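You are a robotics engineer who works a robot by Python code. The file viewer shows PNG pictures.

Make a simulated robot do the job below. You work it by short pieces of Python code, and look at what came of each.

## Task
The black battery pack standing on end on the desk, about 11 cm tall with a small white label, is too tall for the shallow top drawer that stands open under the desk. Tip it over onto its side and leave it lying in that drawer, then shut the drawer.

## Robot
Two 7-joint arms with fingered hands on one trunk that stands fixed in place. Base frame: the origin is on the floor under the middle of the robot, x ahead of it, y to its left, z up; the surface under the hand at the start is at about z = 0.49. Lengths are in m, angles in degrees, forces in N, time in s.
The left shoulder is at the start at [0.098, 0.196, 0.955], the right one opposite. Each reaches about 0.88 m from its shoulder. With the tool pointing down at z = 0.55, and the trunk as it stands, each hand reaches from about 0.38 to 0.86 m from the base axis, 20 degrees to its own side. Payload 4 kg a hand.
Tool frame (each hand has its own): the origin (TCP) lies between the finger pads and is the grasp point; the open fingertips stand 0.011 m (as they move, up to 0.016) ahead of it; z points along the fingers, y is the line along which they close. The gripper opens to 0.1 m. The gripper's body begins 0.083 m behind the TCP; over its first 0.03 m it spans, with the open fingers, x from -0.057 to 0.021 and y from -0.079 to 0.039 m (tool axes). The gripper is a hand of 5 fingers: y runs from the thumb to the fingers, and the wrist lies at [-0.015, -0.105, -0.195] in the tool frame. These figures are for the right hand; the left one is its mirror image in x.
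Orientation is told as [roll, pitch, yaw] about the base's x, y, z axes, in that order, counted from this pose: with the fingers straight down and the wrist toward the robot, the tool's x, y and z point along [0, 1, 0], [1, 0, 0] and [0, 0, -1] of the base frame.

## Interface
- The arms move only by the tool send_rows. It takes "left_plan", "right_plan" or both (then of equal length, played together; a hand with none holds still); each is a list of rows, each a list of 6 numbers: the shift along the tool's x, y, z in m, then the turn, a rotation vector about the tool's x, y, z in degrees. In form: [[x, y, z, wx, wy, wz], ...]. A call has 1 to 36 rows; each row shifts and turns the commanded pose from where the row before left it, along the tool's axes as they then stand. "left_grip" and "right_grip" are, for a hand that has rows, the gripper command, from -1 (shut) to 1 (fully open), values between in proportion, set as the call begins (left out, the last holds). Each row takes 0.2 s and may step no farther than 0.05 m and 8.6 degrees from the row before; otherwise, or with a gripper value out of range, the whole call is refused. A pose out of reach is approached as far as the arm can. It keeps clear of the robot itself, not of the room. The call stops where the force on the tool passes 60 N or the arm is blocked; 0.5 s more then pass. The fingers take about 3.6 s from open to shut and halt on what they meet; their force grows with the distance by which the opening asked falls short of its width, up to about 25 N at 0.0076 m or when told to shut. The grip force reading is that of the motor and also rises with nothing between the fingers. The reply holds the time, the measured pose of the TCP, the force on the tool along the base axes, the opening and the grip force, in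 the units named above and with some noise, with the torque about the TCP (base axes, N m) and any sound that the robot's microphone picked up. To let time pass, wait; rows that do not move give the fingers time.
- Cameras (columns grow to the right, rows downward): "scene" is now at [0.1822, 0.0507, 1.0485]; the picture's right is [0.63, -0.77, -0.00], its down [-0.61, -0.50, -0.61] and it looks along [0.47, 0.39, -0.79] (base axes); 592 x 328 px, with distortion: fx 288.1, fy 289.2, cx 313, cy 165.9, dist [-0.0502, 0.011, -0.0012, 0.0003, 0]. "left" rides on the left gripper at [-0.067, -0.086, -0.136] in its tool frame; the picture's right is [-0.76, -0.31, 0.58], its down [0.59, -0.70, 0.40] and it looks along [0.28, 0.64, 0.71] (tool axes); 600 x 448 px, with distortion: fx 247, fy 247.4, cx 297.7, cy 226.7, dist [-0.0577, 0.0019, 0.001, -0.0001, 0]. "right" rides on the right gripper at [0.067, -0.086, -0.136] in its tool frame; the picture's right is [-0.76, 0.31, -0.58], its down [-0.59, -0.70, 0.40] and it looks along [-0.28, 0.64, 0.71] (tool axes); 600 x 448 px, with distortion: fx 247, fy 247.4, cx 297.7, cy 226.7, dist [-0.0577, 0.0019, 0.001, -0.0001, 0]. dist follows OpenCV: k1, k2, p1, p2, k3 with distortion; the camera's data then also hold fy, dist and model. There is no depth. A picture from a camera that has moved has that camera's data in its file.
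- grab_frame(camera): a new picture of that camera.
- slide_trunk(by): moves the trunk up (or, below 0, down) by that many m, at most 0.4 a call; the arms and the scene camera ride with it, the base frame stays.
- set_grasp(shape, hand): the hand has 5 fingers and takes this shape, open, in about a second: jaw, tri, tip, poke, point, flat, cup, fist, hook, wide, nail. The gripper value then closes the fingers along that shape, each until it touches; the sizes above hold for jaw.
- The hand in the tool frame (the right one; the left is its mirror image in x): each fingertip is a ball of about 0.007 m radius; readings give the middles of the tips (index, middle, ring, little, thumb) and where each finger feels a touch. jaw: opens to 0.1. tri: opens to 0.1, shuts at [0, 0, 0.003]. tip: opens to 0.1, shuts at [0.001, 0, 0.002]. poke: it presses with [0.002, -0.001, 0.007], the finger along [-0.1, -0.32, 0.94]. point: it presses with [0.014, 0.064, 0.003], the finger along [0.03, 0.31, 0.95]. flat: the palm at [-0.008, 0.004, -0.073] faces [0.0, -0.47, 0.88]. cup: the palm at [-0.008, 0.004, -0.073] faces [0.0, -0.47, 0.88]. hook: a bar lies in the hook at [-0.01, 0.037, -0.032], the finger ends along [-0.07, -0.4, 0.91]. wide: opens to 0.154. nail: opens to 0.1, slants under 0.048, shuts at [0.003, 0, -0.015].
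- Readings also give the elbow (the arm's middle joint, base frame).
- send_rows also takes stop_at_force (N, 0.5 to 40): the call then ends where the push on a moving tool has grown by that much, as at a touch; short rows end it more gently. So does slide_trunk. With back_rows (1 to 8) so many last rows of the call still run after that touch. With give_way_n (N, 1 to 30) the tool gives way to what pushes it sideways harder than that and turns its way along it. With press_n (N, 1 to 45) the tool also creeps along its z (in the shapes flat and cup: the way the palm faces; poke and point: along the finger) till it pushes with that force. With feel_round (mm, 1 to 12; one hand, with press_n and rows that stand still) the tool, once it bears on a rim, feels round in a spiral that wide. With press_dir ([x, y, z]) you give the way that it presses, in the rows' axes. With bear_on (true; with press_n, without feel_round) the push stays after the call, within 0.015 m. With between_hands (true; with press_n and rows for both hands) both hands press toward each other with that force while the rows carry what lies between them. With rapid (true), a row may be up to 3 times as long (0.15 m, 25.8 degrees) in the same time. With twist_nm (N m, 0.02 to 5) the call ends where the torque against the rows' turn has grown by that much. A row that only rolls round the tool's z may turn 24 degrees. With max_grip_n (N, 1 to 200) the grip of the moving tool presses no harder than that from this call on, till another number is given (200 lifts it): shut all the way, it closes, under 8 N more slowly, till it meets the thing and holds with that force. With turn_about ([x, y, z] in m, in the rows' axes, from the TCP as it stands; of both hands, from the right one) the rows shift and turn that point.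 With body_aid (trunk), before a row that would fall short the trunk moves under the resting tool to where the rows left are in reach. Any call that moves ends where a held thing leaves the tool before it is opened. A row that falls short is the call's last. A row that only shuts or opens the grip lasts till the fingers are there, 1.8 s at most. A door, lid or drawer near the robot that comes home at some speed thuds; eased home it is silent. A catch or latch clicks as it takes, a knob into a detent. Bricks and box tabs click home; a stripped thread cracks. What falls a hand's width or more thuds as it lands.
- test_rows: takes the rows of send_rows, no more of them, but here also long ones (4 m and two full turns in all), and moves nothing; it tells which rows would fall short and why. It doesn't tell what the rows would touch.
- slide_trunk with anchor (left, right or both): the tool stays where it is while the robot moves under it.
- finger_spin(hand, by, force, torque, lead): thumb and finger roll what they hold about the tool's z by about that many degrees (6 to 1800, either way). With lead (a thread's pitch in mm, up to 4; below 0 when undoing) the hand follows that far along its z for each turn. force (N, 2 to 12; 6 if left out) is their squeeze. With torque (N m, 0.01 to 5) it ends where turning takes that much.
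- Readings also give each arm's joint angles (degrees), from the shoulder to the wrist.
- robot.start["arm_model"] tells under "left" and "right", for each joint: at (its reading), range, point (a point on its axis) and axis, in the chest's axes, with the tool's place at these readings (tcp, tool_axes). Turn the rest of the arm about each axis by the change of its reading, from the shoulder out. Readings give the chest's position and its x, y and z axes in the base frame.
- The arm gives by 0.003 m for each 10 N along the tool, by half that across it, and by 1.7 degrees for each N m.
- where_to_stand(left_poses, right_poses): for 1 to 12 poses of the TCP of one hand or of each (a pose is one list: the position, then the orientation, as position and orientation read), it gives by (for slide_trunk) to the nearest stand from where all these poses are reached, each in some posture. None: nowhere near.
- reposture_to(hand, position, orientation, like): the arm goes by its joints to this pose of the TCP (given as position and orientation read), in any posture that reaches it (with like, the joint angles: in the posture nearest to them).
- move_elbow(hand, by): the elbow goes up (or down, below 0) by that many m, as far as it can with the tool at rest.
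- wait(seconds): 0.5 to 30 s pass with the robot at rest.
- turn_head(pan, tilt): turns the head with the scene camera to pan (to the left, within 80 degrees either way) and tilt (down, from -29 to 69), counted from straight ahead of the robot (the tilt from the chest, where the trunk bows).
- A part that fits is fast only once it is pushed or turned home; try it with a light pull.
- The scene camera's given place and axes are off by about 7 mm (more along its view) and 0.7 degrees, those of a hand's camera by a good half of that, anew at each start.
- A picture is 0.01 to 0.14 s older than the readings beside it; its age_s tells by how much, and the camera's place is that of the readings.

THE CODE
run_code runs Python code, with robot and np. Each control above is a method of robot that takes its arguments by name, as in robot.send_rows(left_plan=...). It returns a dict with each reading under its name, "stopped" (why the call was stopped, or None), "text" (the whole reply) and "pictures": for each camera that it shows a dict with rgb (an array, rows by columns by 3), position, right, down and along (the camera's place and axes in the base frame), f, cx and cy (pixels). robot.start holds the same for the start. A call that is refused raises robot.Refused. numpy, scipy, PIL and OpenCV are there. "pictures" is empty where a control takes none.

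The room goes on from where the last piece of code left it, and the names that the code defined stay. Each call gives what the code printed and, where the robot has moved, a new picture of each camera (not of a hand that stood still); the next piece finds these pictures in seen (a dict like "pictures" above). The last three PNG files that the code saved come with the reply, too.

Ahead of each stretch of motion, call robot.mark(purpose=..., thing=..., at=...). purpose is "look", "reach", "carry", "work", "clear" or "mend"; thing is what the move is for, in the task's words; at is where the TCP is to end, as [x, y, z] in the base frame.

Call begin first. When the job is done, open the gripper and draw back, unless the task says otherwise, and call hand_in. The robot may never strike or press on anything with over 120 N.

Request:
begin()

```text
The code runs in /workdir/runs/start0.
t: 0.0
left_position: [0.3777, 0.4969, 1.0306]
left_orientation: [0.0, 0.0, 0.1]
left_contact_force: [-0.6, 1.0, -0.2]
left_wrist_torque: [0.0, -0.02, 0.0]
left_gripper_width: 0.0997
left_grasp_force: 0.0
left_shape: jaw
left_fingertips: [[-0.0062, 0.0552, 0.0], [0.0103, 0.0569, 0.0036], [0.0279, 0.0583, -0.0002], [0.0432, 0.0525, -0.0209], [-0.0003, -0.058, 0.0033]]
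left_joint angles: [22.9, 84.8, 52.7, 104.8, 91.4, -113.6, 11.6]
left_elbow: [0.1168, 0.5399, 0.9498]
right_position: [0.5395, 0.0591, 1.0136]
right_orientation: [-0.1, 0.0, 0.0]
right_contact_force: [0.3, 0.5, 0.7]
right_wrist_torque: [0.0, 0.0, 0.01]
right_gripper_width: 0.1
right_grasp_force: 0.0
right_shape: jaw
right_fingertips: [[0.0055, 0.0549, 0.0001], [-0.0115, 0.0573, 0.0034], [-0.028, 0.0573, -0.0001], [-0.0426, 0.0528, -0.0206], [-0.0005, -0.0586, 0.0028]]
right_joint angles: [131.8, 15.3, -77.2, 96.7, -99.1, 101.0, -100.6]
right_elbow: [0.3996, -0.2583, 1.1137]
trunk travel left (down, up): [-0.157, 0.59]
chest position: [0.0804, -0.0005, 0.9602]
chest axes: [[0.9645, 0.0004, -0.2642], [-0.0005, 1.0, -0.0002], [0.2642, 0.0003, 0.9645]]
head pan, tilt: [39.2, 52.5]
at 0 s; pictures: scene, right, left
```

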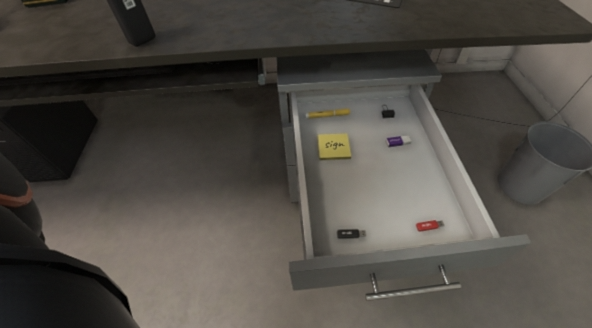

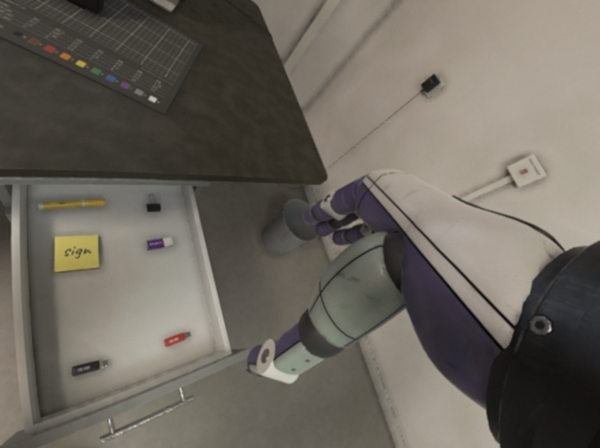

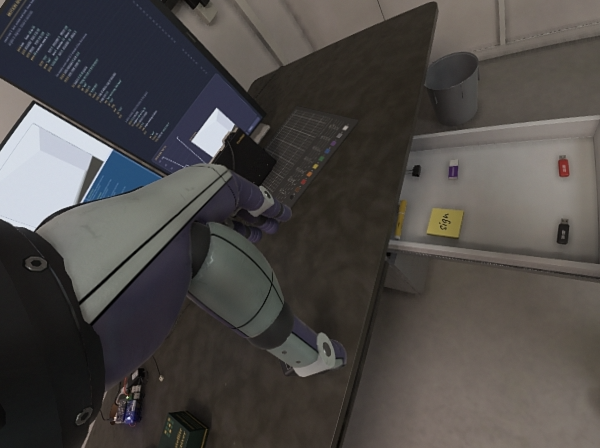

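```python
import numpy as np, cv2, os
from PIL import Image
print(os.getcwd())
S=robot.start
print(S.keys())
for k,v in S['pictures'].items():
    print(k,{a:(b if a!='rgb' else b.shape) for a,b in v.items()})
print(S['arm_model'])
def save(p,name,scale=2,box=None,gamma=1.0):
    im=p['rgb'] if isinstance(p,dict) else p
    if box: im=im[box[1]:box[3],box[0]:box[2]]
    im=(255*(im/255.)**gamma).astype(np.uint8)
    Image.fromarray(im).resize((int(im.shape[1]*scale),int(im.shape[0]*scale)),Image.BICUBIC).save(name)
save(S['pictures']['scene'],'scene0.png',2.5,gamma=0.7)
save(S['pictures']['left'],'left0.png',2,gamma=0.7)
save(S['pictures']['right'],'right0.png',2,gamma=0.7)
```

```text
/workdir/runs/start0
dict_keys(['stopped', 'text', 't', 'left_position', 'left_orientation', 'left_contact_force', 'left_wrist_torque', 'left_gripper_width', 'left_grasp_force', 'left_shape', 'left_fingertips', 'left_joint angles', 'left_elbow', 'right_position', 'right_orientation', 'right_contact_force', 'right_wrist_torque', 'right_gripper_width', 'right_grasp_force', 'right_shape', 'right_fingertips', 'right_joint angles', 'right_elbow', 'trunk travel left (down, up)', 'chest position', 'chest axes', 'head pan, tilt', 'pictures', 'arm_model'])
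scene {'position': array([0.1822, 0.0507, 1.0485]), 'right': array([ 6.329e-01, -7.743e-01, -1.000e-04]), 'down': array([-0.6145, -0.5021, -0.6085]), 'along': array([ 0.4711,  0.3852, -0.7935]), 'f': 288.1, 'cx': 313.0, 'cy': 165.9, 'fy': 289.2, 'dist': array([-0.0502,  0.011 , -0.0012,  0.0003,  0.    ]), 'model': 'radial', 'age_s': 0.034, 'rgb': (328, 592, 3)}
right {'position': array([0.4529, 0.1245, 1.1491]), 'right': array([ 0.306 , -0.7564,  0.5781]), 'down': array([-0.7027, -0.5891, -0.399 ]), 'along': array([ 0.6423, -0.2842, -0.7118]), 'f': 247.0, 'cx': 297.7, 'cy': 226.7, 'fy': 247.4, 'dist': array([-0.0577,  0.0019,  0.001 , -0.0001,  0.    ]), 'model': 'radial', 'age_s': 0.045, 'rgb': (448, 600, 3)}
left {'position': array([0.2915, 0.4317, 1.1673]), 'right': array([-0.3094, -0.7558, -0.5772]), 'down': array([-0.7025,  0.5906, -0.397 ]), 'along': array([ 0.6409,  0.2826, -0.7137]), 'f': 247.0, 'cx': 297.7, 'cy': 226.7, 'fy': 247.4, 'dist': array([-0.0577,  0.0019,  0.001 , -0.0001,  0.    ]), 'model': 'radial', 'age_s': 0.034, 'rgb': (448, 600, 3)}
{'left': {'at': [22.94, 84.76, 52.67, 104.79, 91.44, -113.61, 11.57], 'range': [[-66.0, 170.0], [-23.0, 147.0], [-147.0, 147.0], [2.0, 144.0], [-164.0, 164.0], [-115.0, 115.0], [-172.0, 172.0]], 'point': [[0.0195, 0.125, 0.0002], [0.0195, 0.196, 0.0002], [0.0232, 0.2986, -0.0084], [0.0393, 0.54, 0.0008], [0.0658, 0.5512, 0.1027], [0.1158, 0.5115, 0.3084], [0.1593, 0.5115, 0.2748]], 'axis': [[0.0, -1.0, -0.0002], [0.9208, 0.0, 0.3901], [-0.0356, -0.9958, 0.0839], [0.9678, -0.0553, -0.2457], [-0.232, 0.1842, -0.9551], [-0.1224, -0.9796, -0.1592], [-0.7913, -0.0005, 0.6114]], 'slides': [False, False, False, False, False, False, False], 'tcp': [0.2687, 0.4966, 0.1482], 'tool_axes': [[-0.0002, 1.0, 0.0006], [0.9645, 0.0001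, 0.2641], [0.2641, 0.0006, -0.9645]]}, 'right': {'at': [131.77, 15.27, -77.16, 96.68, -99.08, 101.0, -100.62], 'range': [[-66.0, 170.0], [-23.0, 147.0], [-147.0, 147.0], [2.0, 144.0], [-164.0, 164.0], [-115.0, 115.0], [-172.0, 172.0]], 'point': [[0.0195, -0.1254, 0.0002], [0.0195, -0.1964, 0.0002], [0.0936, -0.2235, 0.0664], [0.2677, -0.2582, 0.2311], [0.2854, -0.165, 0.278], [0.2767, 0.0428, 0.334], [0.3202, 0.0428, 0.3004]], 'axis': [[0.0, -1.0, -0.0002], [0.6665, 0.0002, -0.7455], [0.7192, -0.2635, 0.6429], [-0.6935, -0.2145, 0.6878], [-0.0406, 0.9648, 0.2599], [-0.6009, 0.1843, -0.7778], [0.7914, 0.0002, -0.6113]], 'slides': [False, False, False, False, False, False, False], 'tcp': [0.4296, 0.0579, 0.1738], 'tool_axes': [[-0.0002, 1.0, 0.0001], [0.9645, 0.0002, 0.2642], [0.2642, 0.0001, -0.9645]]}}
at 0 s; pictures: scene0.png, left0.png, right0.png
```

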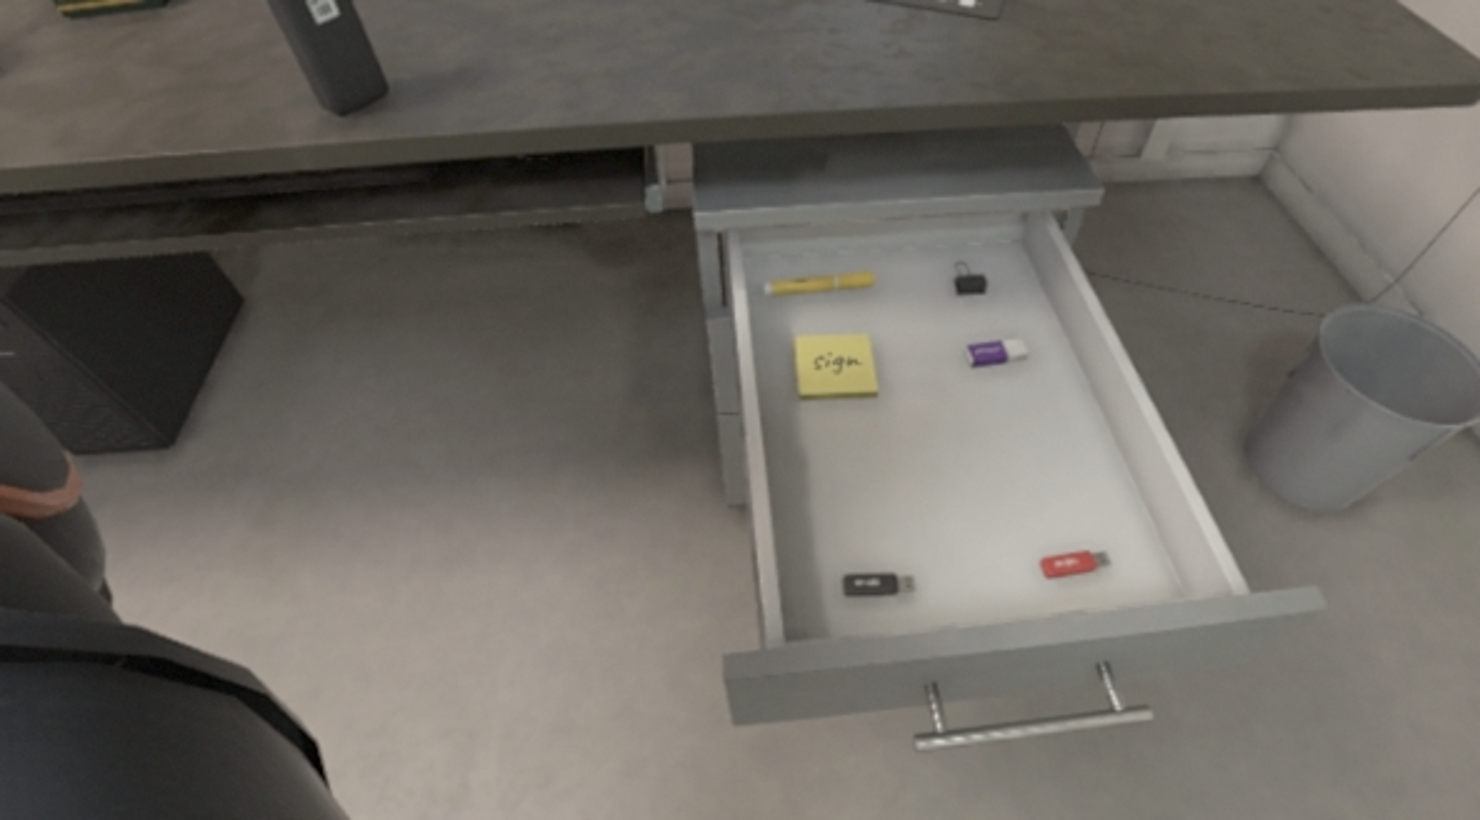

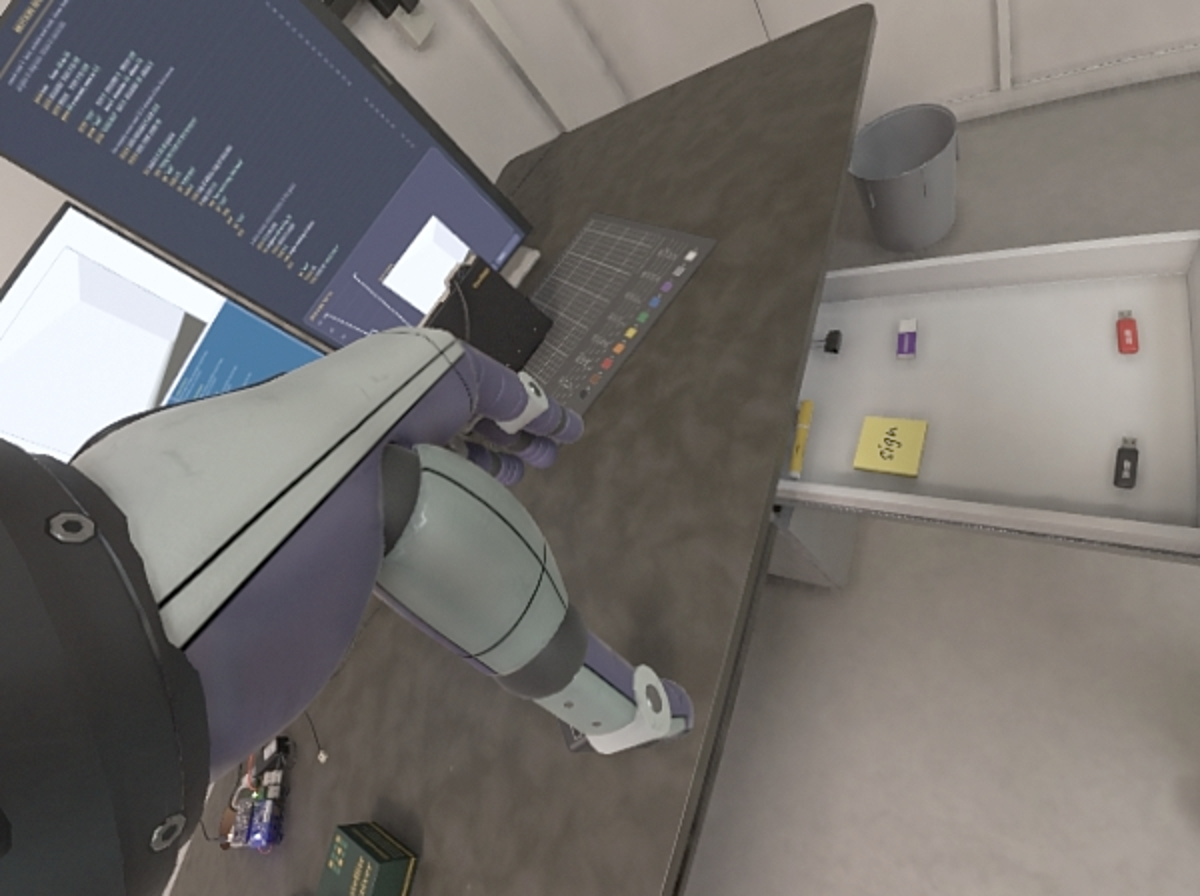

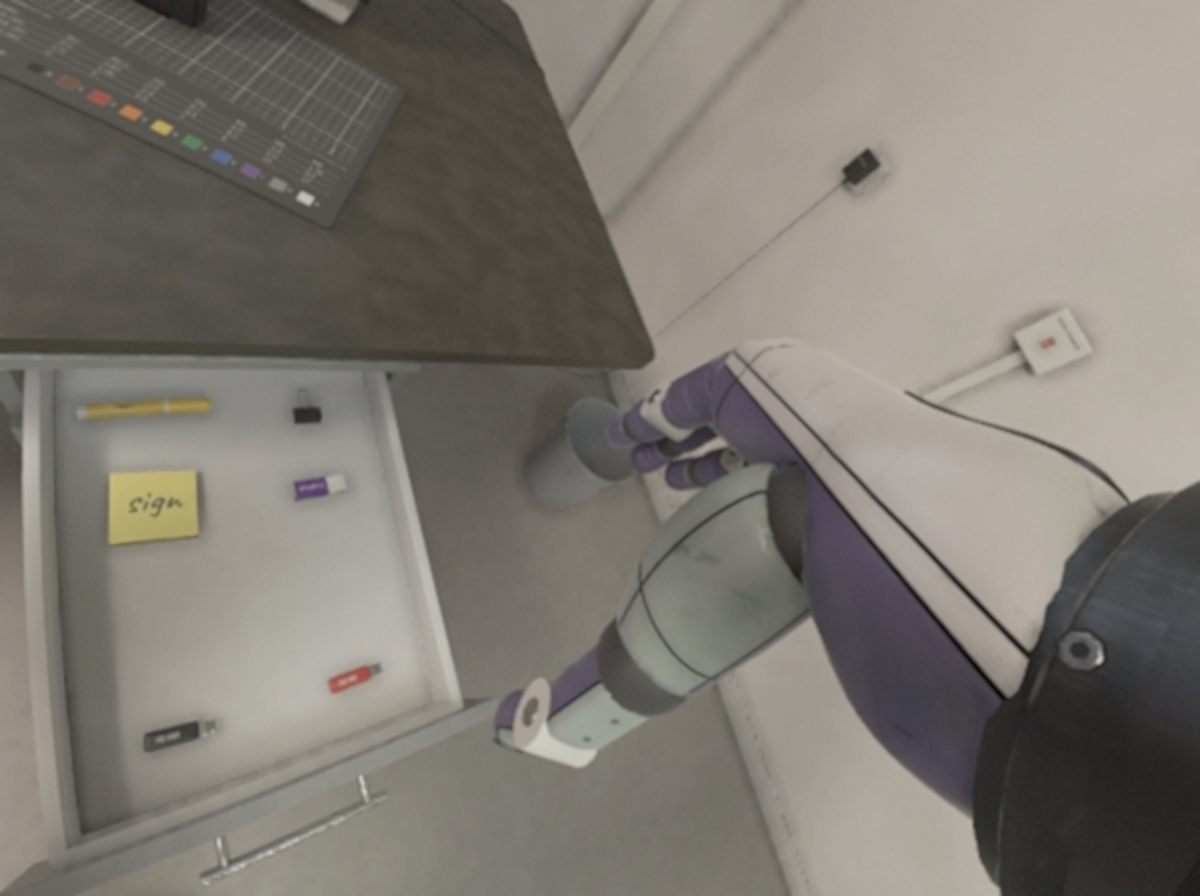

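```python
def ray(p,u,v):
    K=np.array([[p['f'],0,p['cx']],[0,p['fy'],p['cy']],[0,0,1.]])
    x=cv2.undistortPoints(np.array([[[u,v]]],float),K,np.array(p['dist'],float))[0,0]
    d=x[0]*np.array(p['right'])+x[1]*np.array(p['down'])+np.array(p['along'])
    return np.array(p['position']),d/np.linalg.norm(d)
def proj(p,X):
    X=np.atleast_2d(X)-p['position']
    c=np.stack([X@p['right'],X@p['down'],X@p['along']],1)
    K=np.array([[p['f'],0,p['cx']],[0,p['fy'],p['cy']],[0,0,1.]])
    return cv2.projectPoints(c,np.zeros(3),np.zeros(3),K,np.array(p['dist'],float))[0][:,0]
def tri(*obs):
    A=np.zeros((3,3));b=np.zeros(3);rs=[]
    for p,u,v in obs:
        o,d=ray(p,u,v);M=np.eye(3)-np.outer(d,d);A+=M;b+=M@o;rs.append((o,M))
    X=np.linalg.solve(A,b)
    return X.round(4),[round(float(np.linalg.norm(M@(X-o))),4) for o,M in rs]
def onz(p,u,v,z):
    o,d=ray(p,u,v);return (o+d*(z-o[2])/d[2]).round(4)
P0=S['pictures'];s0,l0,r0=P0['scene'],P0['left'],P0['right']
def sc(u,v,k): return ((u+.5)/k-.5,(v+.5)/k-.5)
F={'red':((1068,563),(1128,335),(350,680)),
'black':((870,584),(1126,468),(171,737)),
'purple':((987,353),(906,343),(311,488)),
'clip':((970,285),(833,342),(307,414)),
'noteFL':((798,394),(918,476),(109,544)),
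'noteFR':((878,392),(927,421),(199,536)),
'noteBR':((870,335),(866,416),(197,470)),
'noteBL':((795,337),(854,467),(109,473)),
'white':((968,2),(691,256),(305,198)),
'matcorner':((998,19),(717,241),(329,228)),
}
for k,(a,b,c) in F.items():
    print(k,tri((s0,*sc(*a,2.5)),(l0,*sc(*b,2)),(r0,*sc(*c,2))))
robot.mark(purpose='look',thing='black battery pack',at=S['left_position'])
r=robot.turn_head(pan=58,tilt=38)
print(r['text'])
```

```text
red (array([0.5378, 0.0327, 0.4955]), [0.0034, 0.0043, 0.0033])
black (array([0.4209, 0.1513, 0.4916]), [0.0032, 0.0028, 0.0039])
purple (array([0.6992, 0.201 , 0.5015]), [0.0041, 0.0035, 0.005])
clip (array([0.7776, 0.266 , 0.5009]), [0.0046, 0.0047, 0.0055])
noteFL (array([0.5345, 0.3145, 0.5028]), [0.006, 0.0039, 0.0071])
noteFR (array([0.5876, 0.258 , 0.4994]), [0.0051, 0.003, 0.0063])
noteBR (array([0.6438, 0.3077, 0.5009]), [0.005, 0.0044, 0.006])
noteBL (array([0.5911, 0.3648, 0.5033]), [0.0052, 0.0042, 0.0062])
white (array([0.8423, 0.3635, 0.7504]), [0.0065, 0.0058, 0.0063])
matcorner (array([0.8336, 0.3275, 0.748 ]), [0.0062, 0.0057, 0.0057])
t: 1.2
left_position: [0.3777, 0.4969, 1.0306]
left_orientation: [0.0, 0.0, 0.1]
left_contact_force: [-0.1, -1.1, -1.0]
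left_wrist_torque: [0.03, -0.02, -0.03]
left_gripper_width: 0.0997
left_grasp_force: 0.1
left_shape: jaw
left_fingertips: [[-0.0062, 0.0552, 0.0], [0.0103, 0.0569, 0.0036], [0.0279, 0.0583, -0.0002], [0.0432, 0.0525, -0.0209], [-0.0003, -0.058, 0.0033]]
left_joint angles: [22.9, 84.8, 52.7, 104.8, 91.4, -113.6, 11.6]
left_elbow: [0.1168, 0.5399, 0.9498]
right_position: [0.5395, 0.0591, 1.0135]
right_orientation: [-0.1, 0.0, 0.0]
right_contact_force: [0.2, 0.1, 0.1]
right_wrist_torque: [-0.01, -0.04, 0.02]
right_gripper_width: 0.1
right_grasp_force: 0.0
right_shape: jaw
right_fingertips: [[0.0055, 0.0549, 0.0001], [-0.0115, 0.0573, 0.0034], [-0.028, 0.0573, -0.0001], [-0.0426, 0.0528, -0.0206], [-0.0005, -0.0586, 0.0028]]
right_joint angles: [131.8, 15.3, -77.2, 96.7, -99.1, 101.0, -100.6]
right_elbow: [0.3996, -0.2583, 1.1137]
trunk travel left (down, up): [-0.157, 0.59]
chest position: [0.0804, -0.0005, 0.9602]
chest axes: [[0.9645, 0.0004, -0.2642], [-0.0005, 1.0, -0.0002], [0.2642, 0.0003, 0.9645]]
head pan, tilt: [57.9, 38.1]
at 1 s; pictures: scene
```

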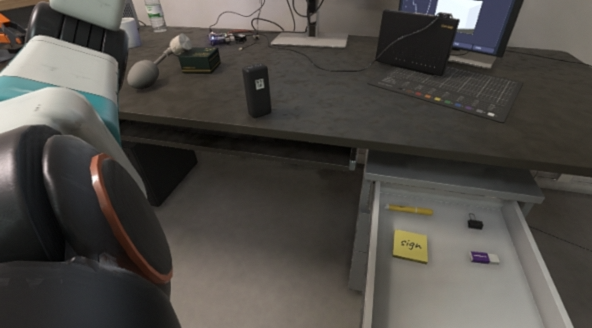

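```python
def avg(cam,n=6):
    ps=[robot.grab_frame(camera=cam) for _ in range(n)]
    ps=[q['pictures'][cam] for q in ps]
    p=dict(ps[-1]);p['rgb']=np.mean([q['rgb'].astype(float) for q in ps],0)
    return p
s1=avg('scene',8)
print({a:b for a,b in s1.items() if a!='rgb'})
save(s1,'s1.png',2.5,gamma=0.6)
save(s1,'s1z.png',12,box=(220,55,300,130),gamma=0.5)
save(s0,'s0z.png',12,box=(95,0,175,75),gamma=0.5)
```

```text
{'position': array([0.1697, 0.0789, 1.0703]), 'right': array([ 8.478e-01, -5.303e-01, -3.000e-04]), 'down': array([-0.3274, -0.523 , -0.7869]), 'along': array([ 0.4172,  0.6673, -0.617 ]), 'f': 288.1, 'cx': 313.0, 'cy': 165.9, 'fy': 289.2, 'dist': array([-0.0502,  0.011 , -0.0012,  0.0003,  0.    ]), 'model': 'radial', 'age_s': 0.048}
at 1 s; pictures: s1.png, s1z.png, s0z.png
```

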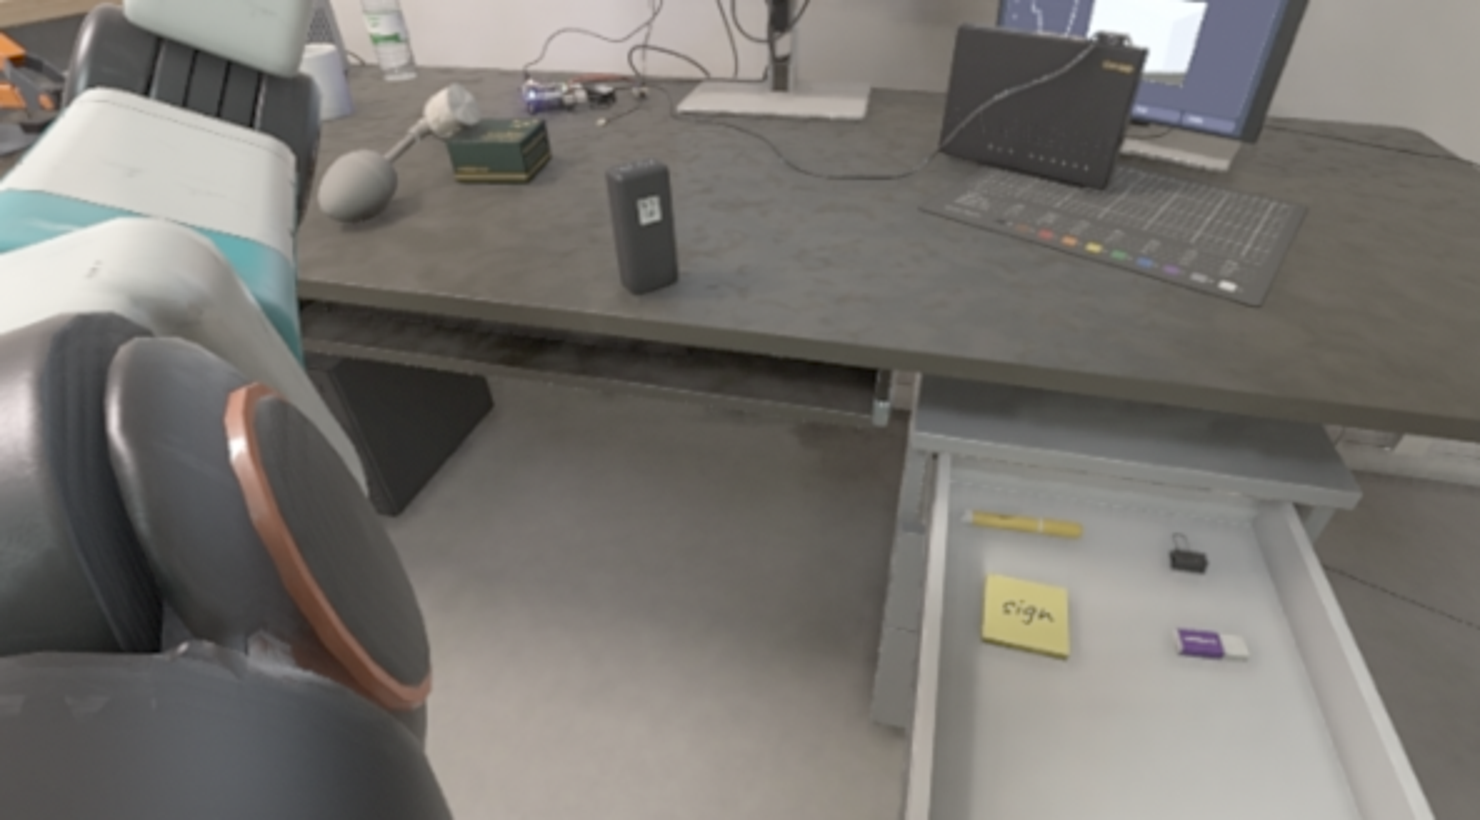

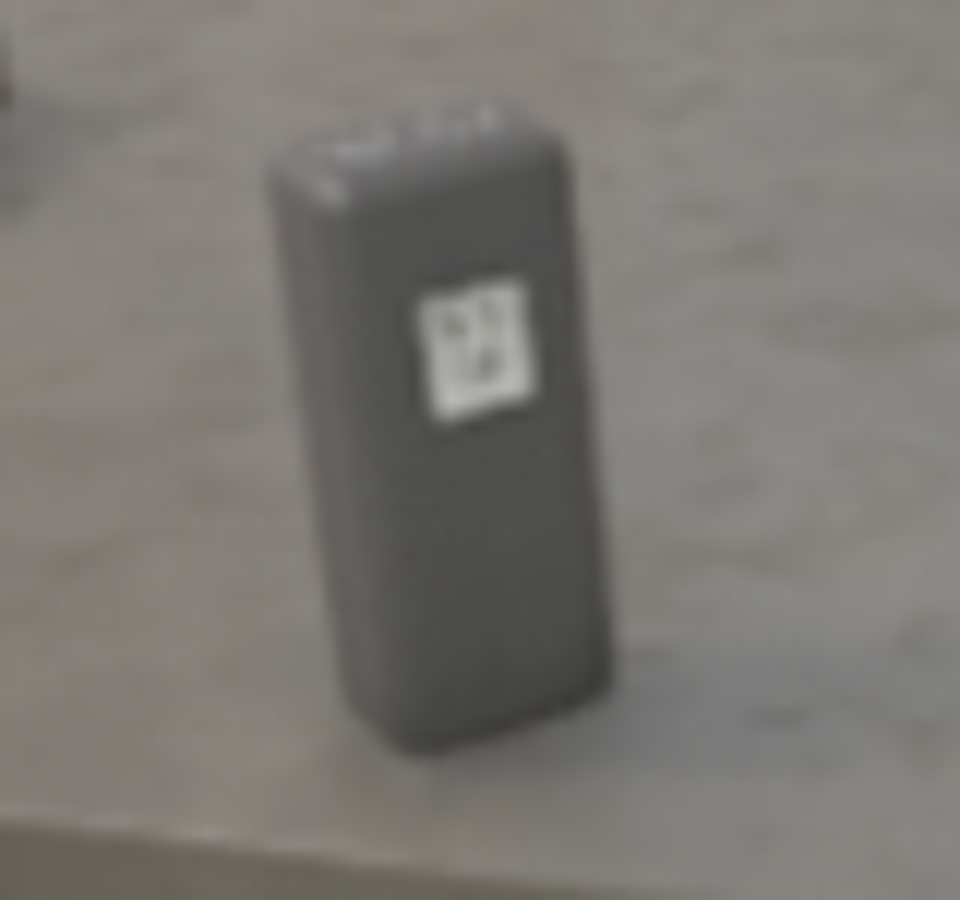

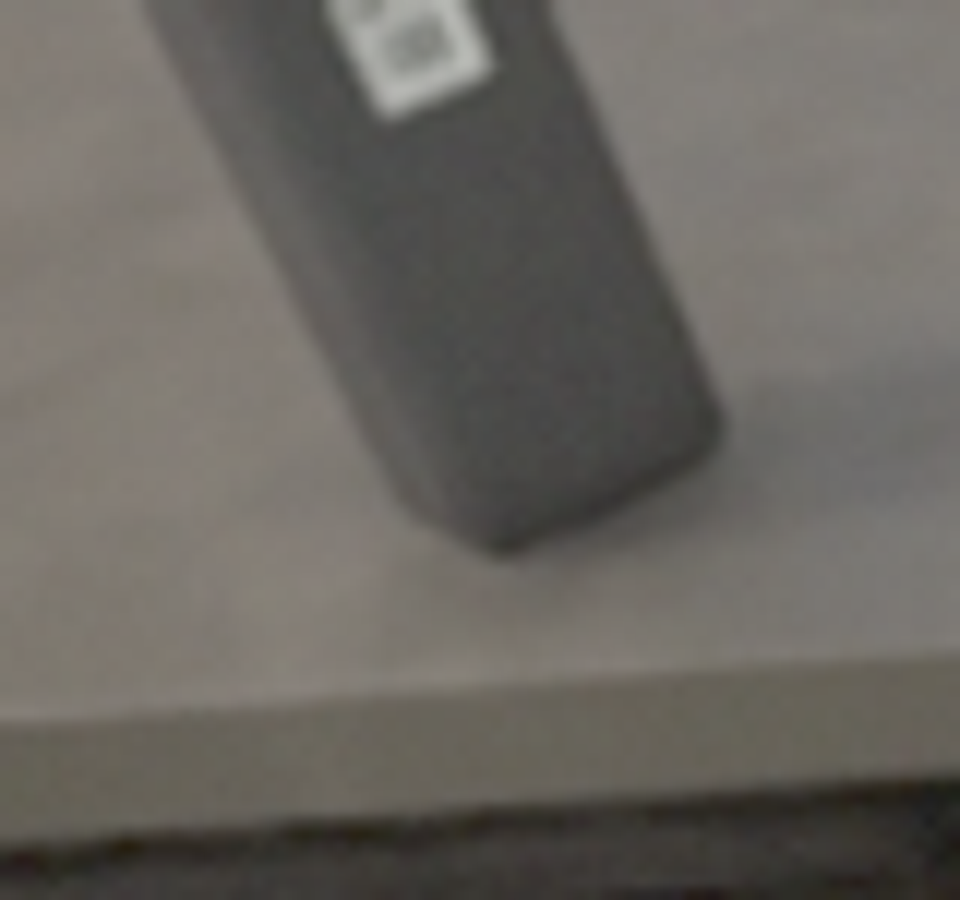

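```python
l1=avg('left',6);r1=avg('right',6)
save(l1,'a.png',6,box=(380,100,600,300),gamma=0.7)
save(r1,'b.png',4,box=(0,160,280,448),gamma=0.7)
save(l1,'c.png',10,box=(260,320,360,400),gamma=0.5)
def z1(u,v,box,k): return (box[0]+(u+.5)/k-.5,box[1]+(v+.5)/k-.5)
for z in (0.735,0.74,0.75):
    print(z,[onz(s1,*z1(u,v,(220,55),12),z) for u,v in [(345,705),(405,765),(618,692)]])
    print(z,[onz(s0,*z1(u,v,(95,0),12),z) for u,v in [(400,505),(495,565),(735,440)]])
```

```text
0.735 [array([0.3721, 0.704 , 0.735 ]), array([0.3728, 0.6736, 0.735 ]), array([0.4222, 0.6789, 0.735 ])]
0.735 [array([0.3756, 0.7178, 0.735 ]), array([0.3758, 0.685 , 0.735 ]), array([0.4254, 0.6888, 0.735 ])]
0.74 [array([0.3691, 0.6946, 0.74  ]), array([0.3697, 0.6648, 0.74  ]), array([0.4184, 0.6699, 0.74  ])]
0.74 [array([0.3725, 0.7072, 0.74  ]), array([0.3727, 0.6749, 0.74  ]), array([0.4215, 0.6786, 0.74  ])]
0.75 [array([0.3631, 0.676 , 0.75  ]), array([0.3637, 0.647 , 0.75  ]), array([0.4109, 0.652 , 0.75  ])]
0.75 [array([0.3663, 0.6859, 0.75  ]), array([0.3665, 0.6546, 0.75  ]), array([0.4137, 0.6582, 0.75  ])]
at 1 s; pictures: a.png, b.png, c.png
```

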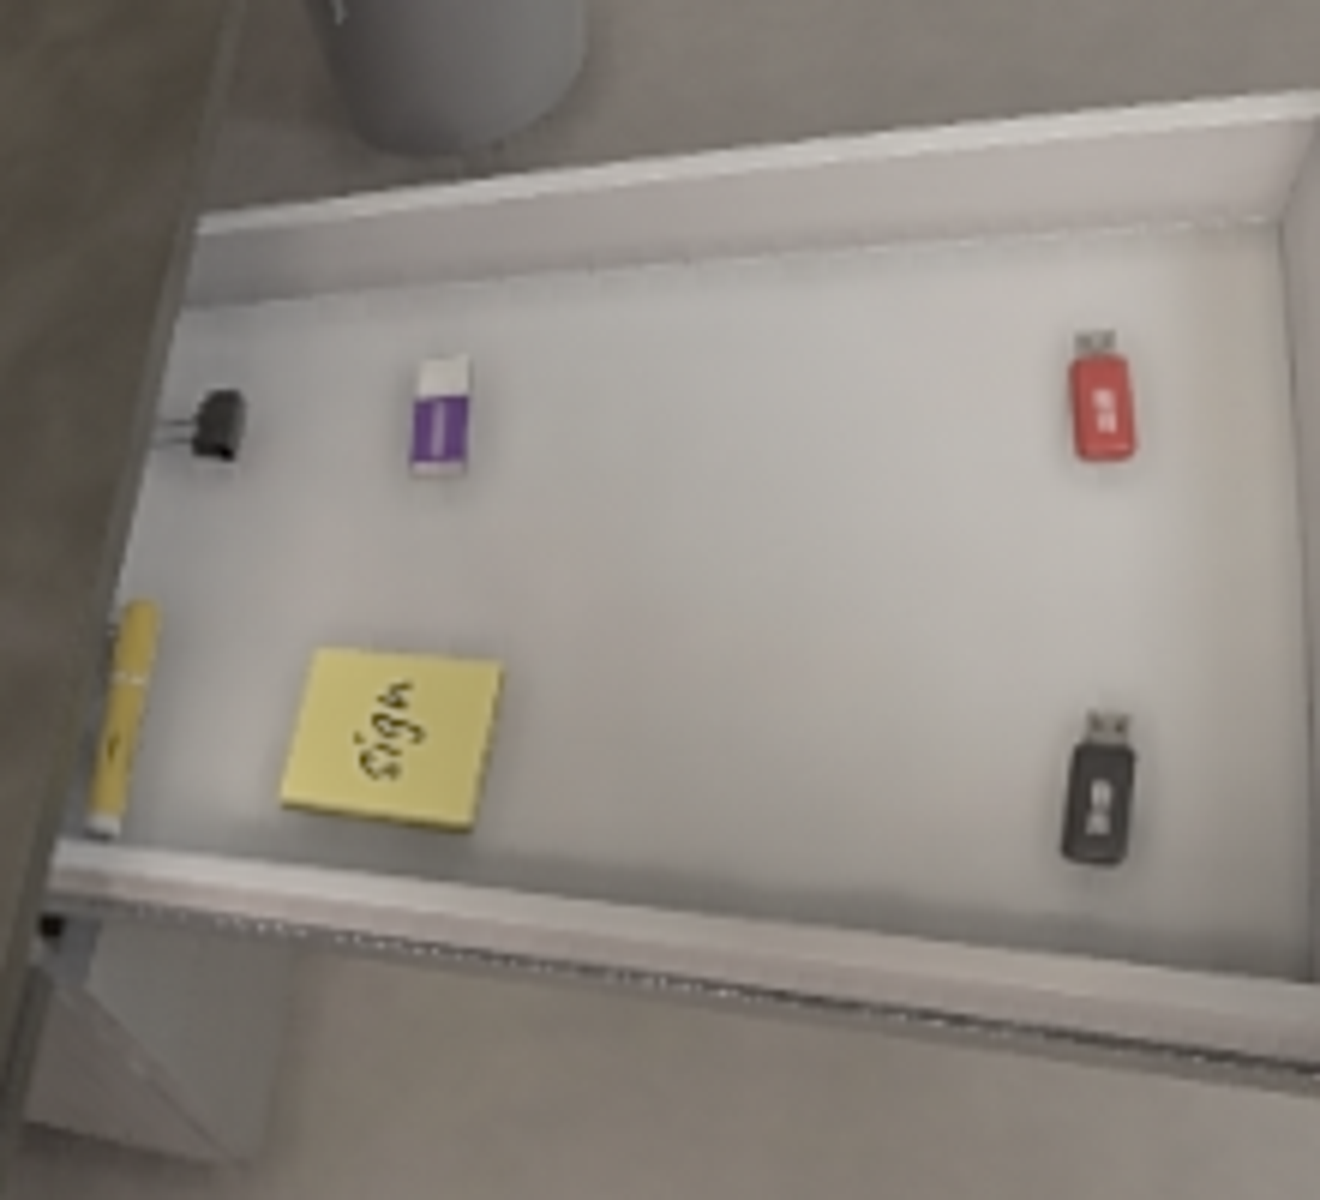

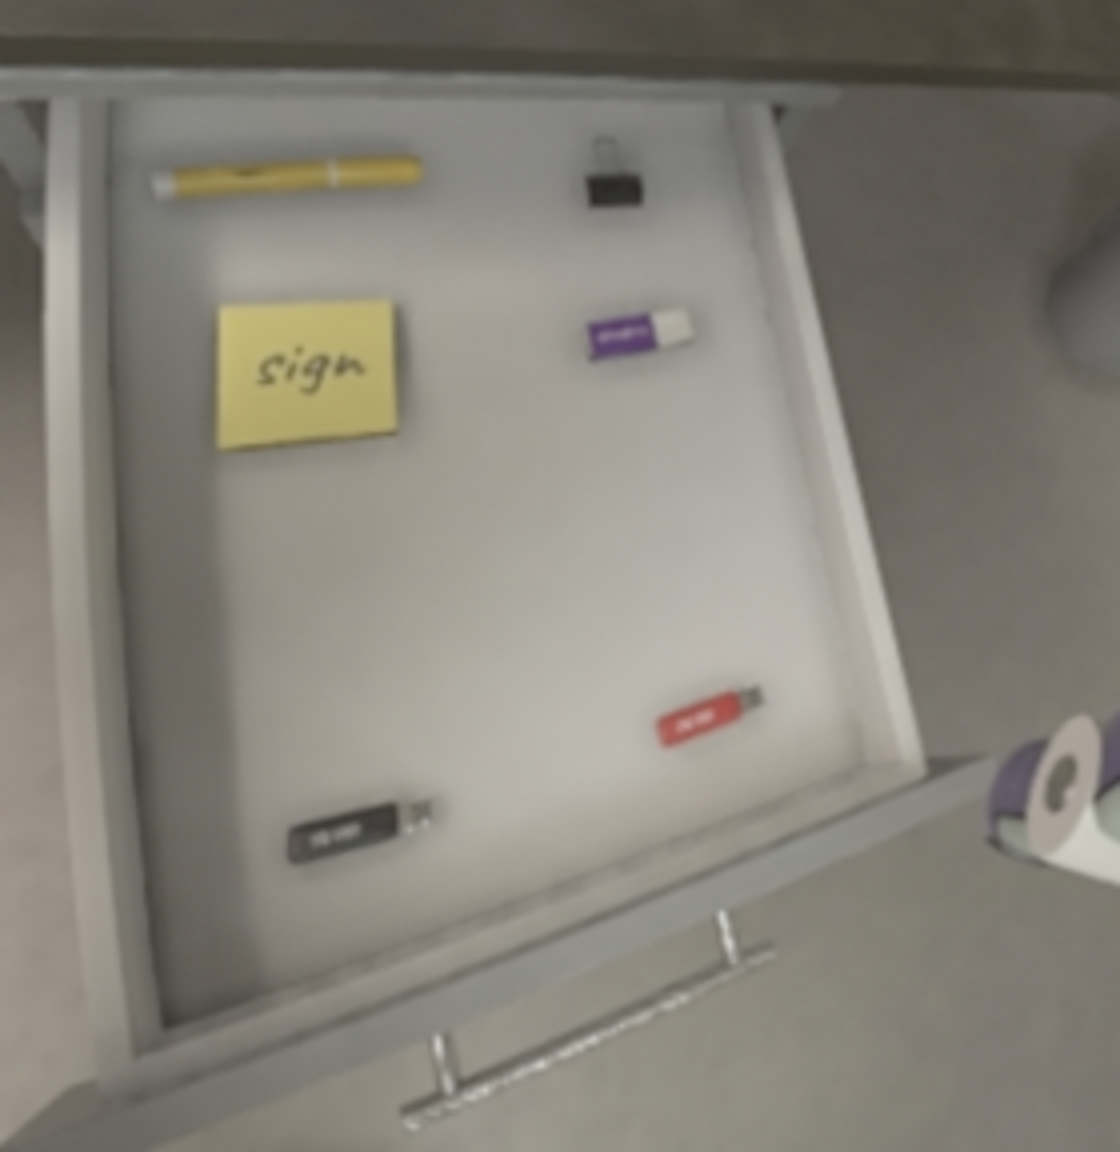

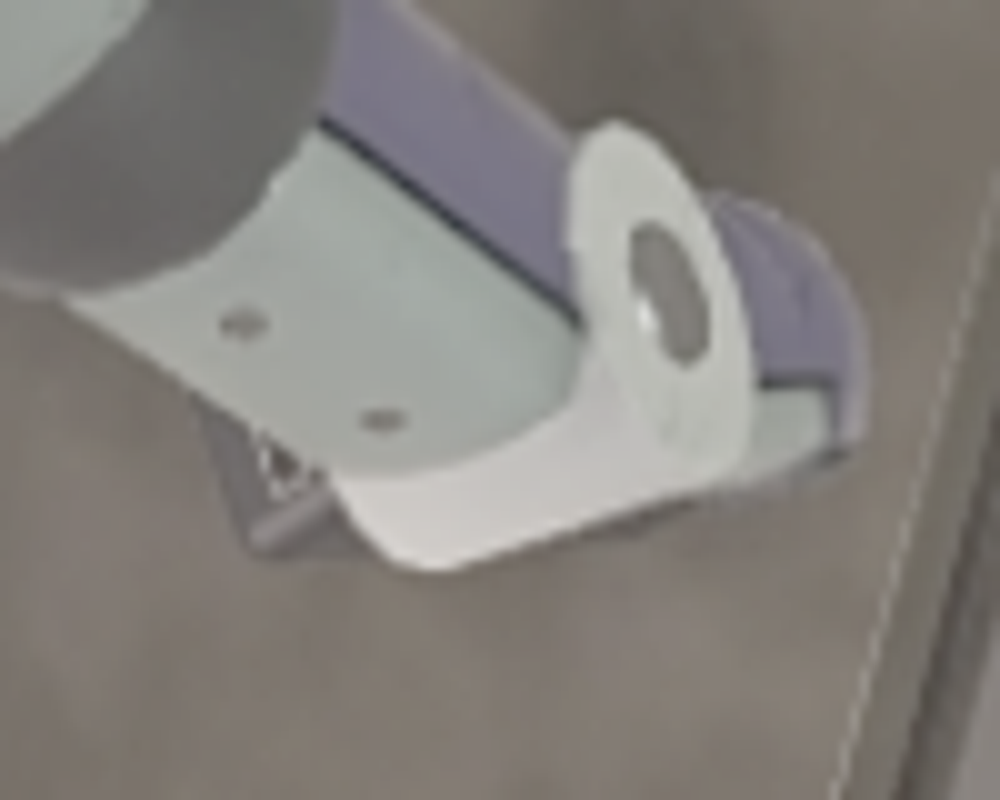

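```python
save(s0,'a.png',5,box=(270,40,540,310),gamma=0.7)
save(s1,'b.png',5,box=(340,50,592,328),gamma=0.7)
save(r1,'c.png',6,box=(0,0,220,130),gamma=0.7)
```

```text
at 1 s; pictures: a.png, b.png, c.png
```

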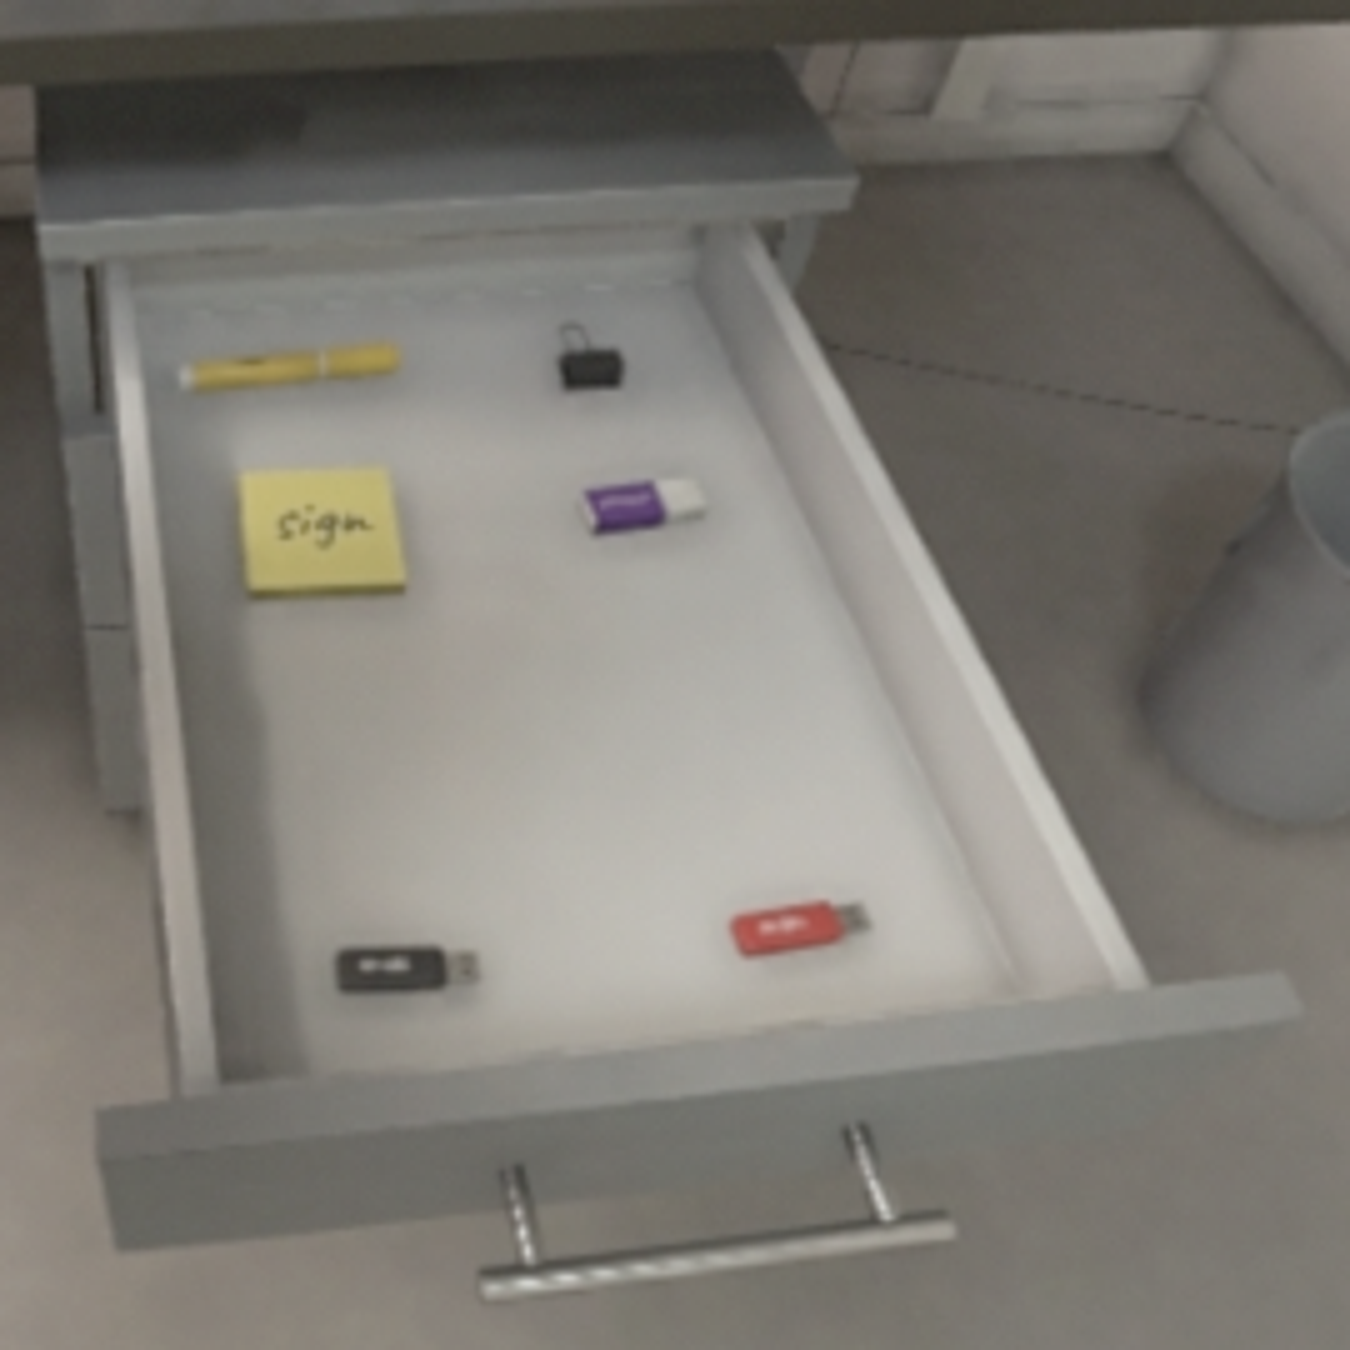

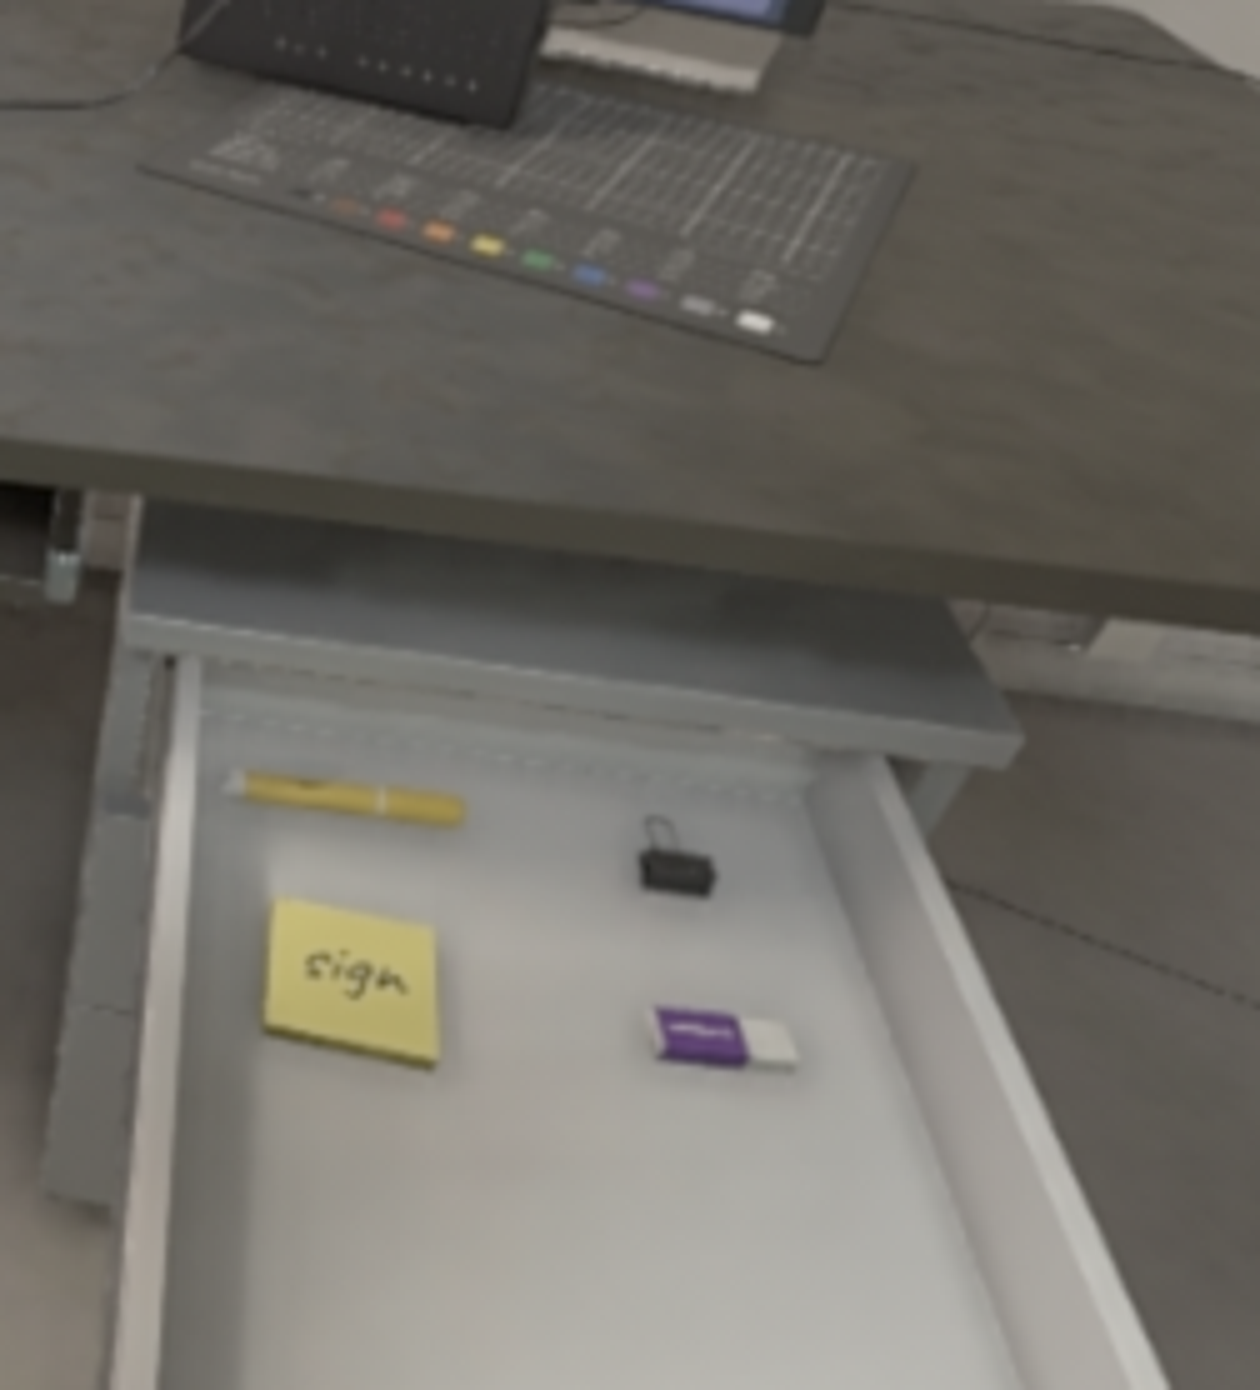

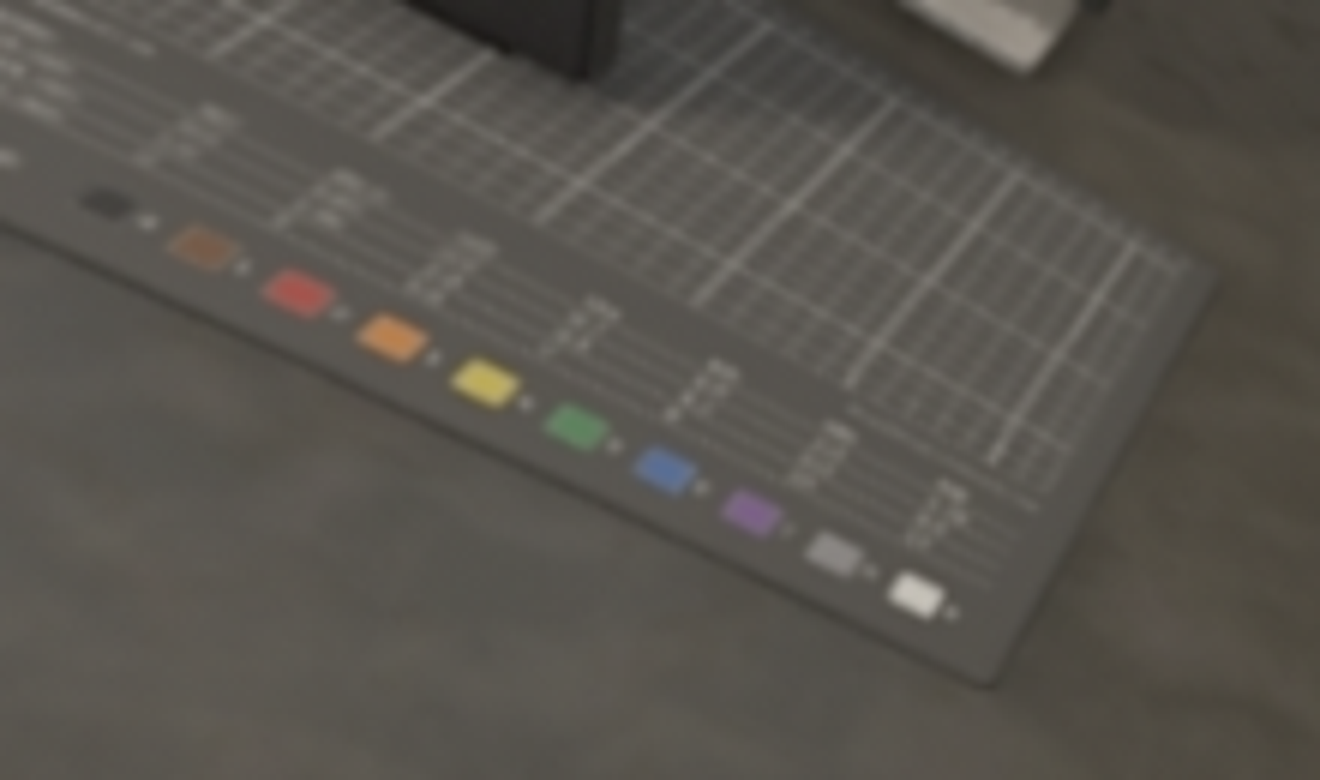

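```python
save(l1,'d.png',9,box=(250,95,370,215),gamma=0.7)
save(l1,'e.png',8,box=(90,340,230,448),gamma=0.6)
save(s1,'f.png',10,box=(160,15,280,90),gamma=0.6)
```

```text
at 1 s; pictures: d.png, e.png, f.png
```

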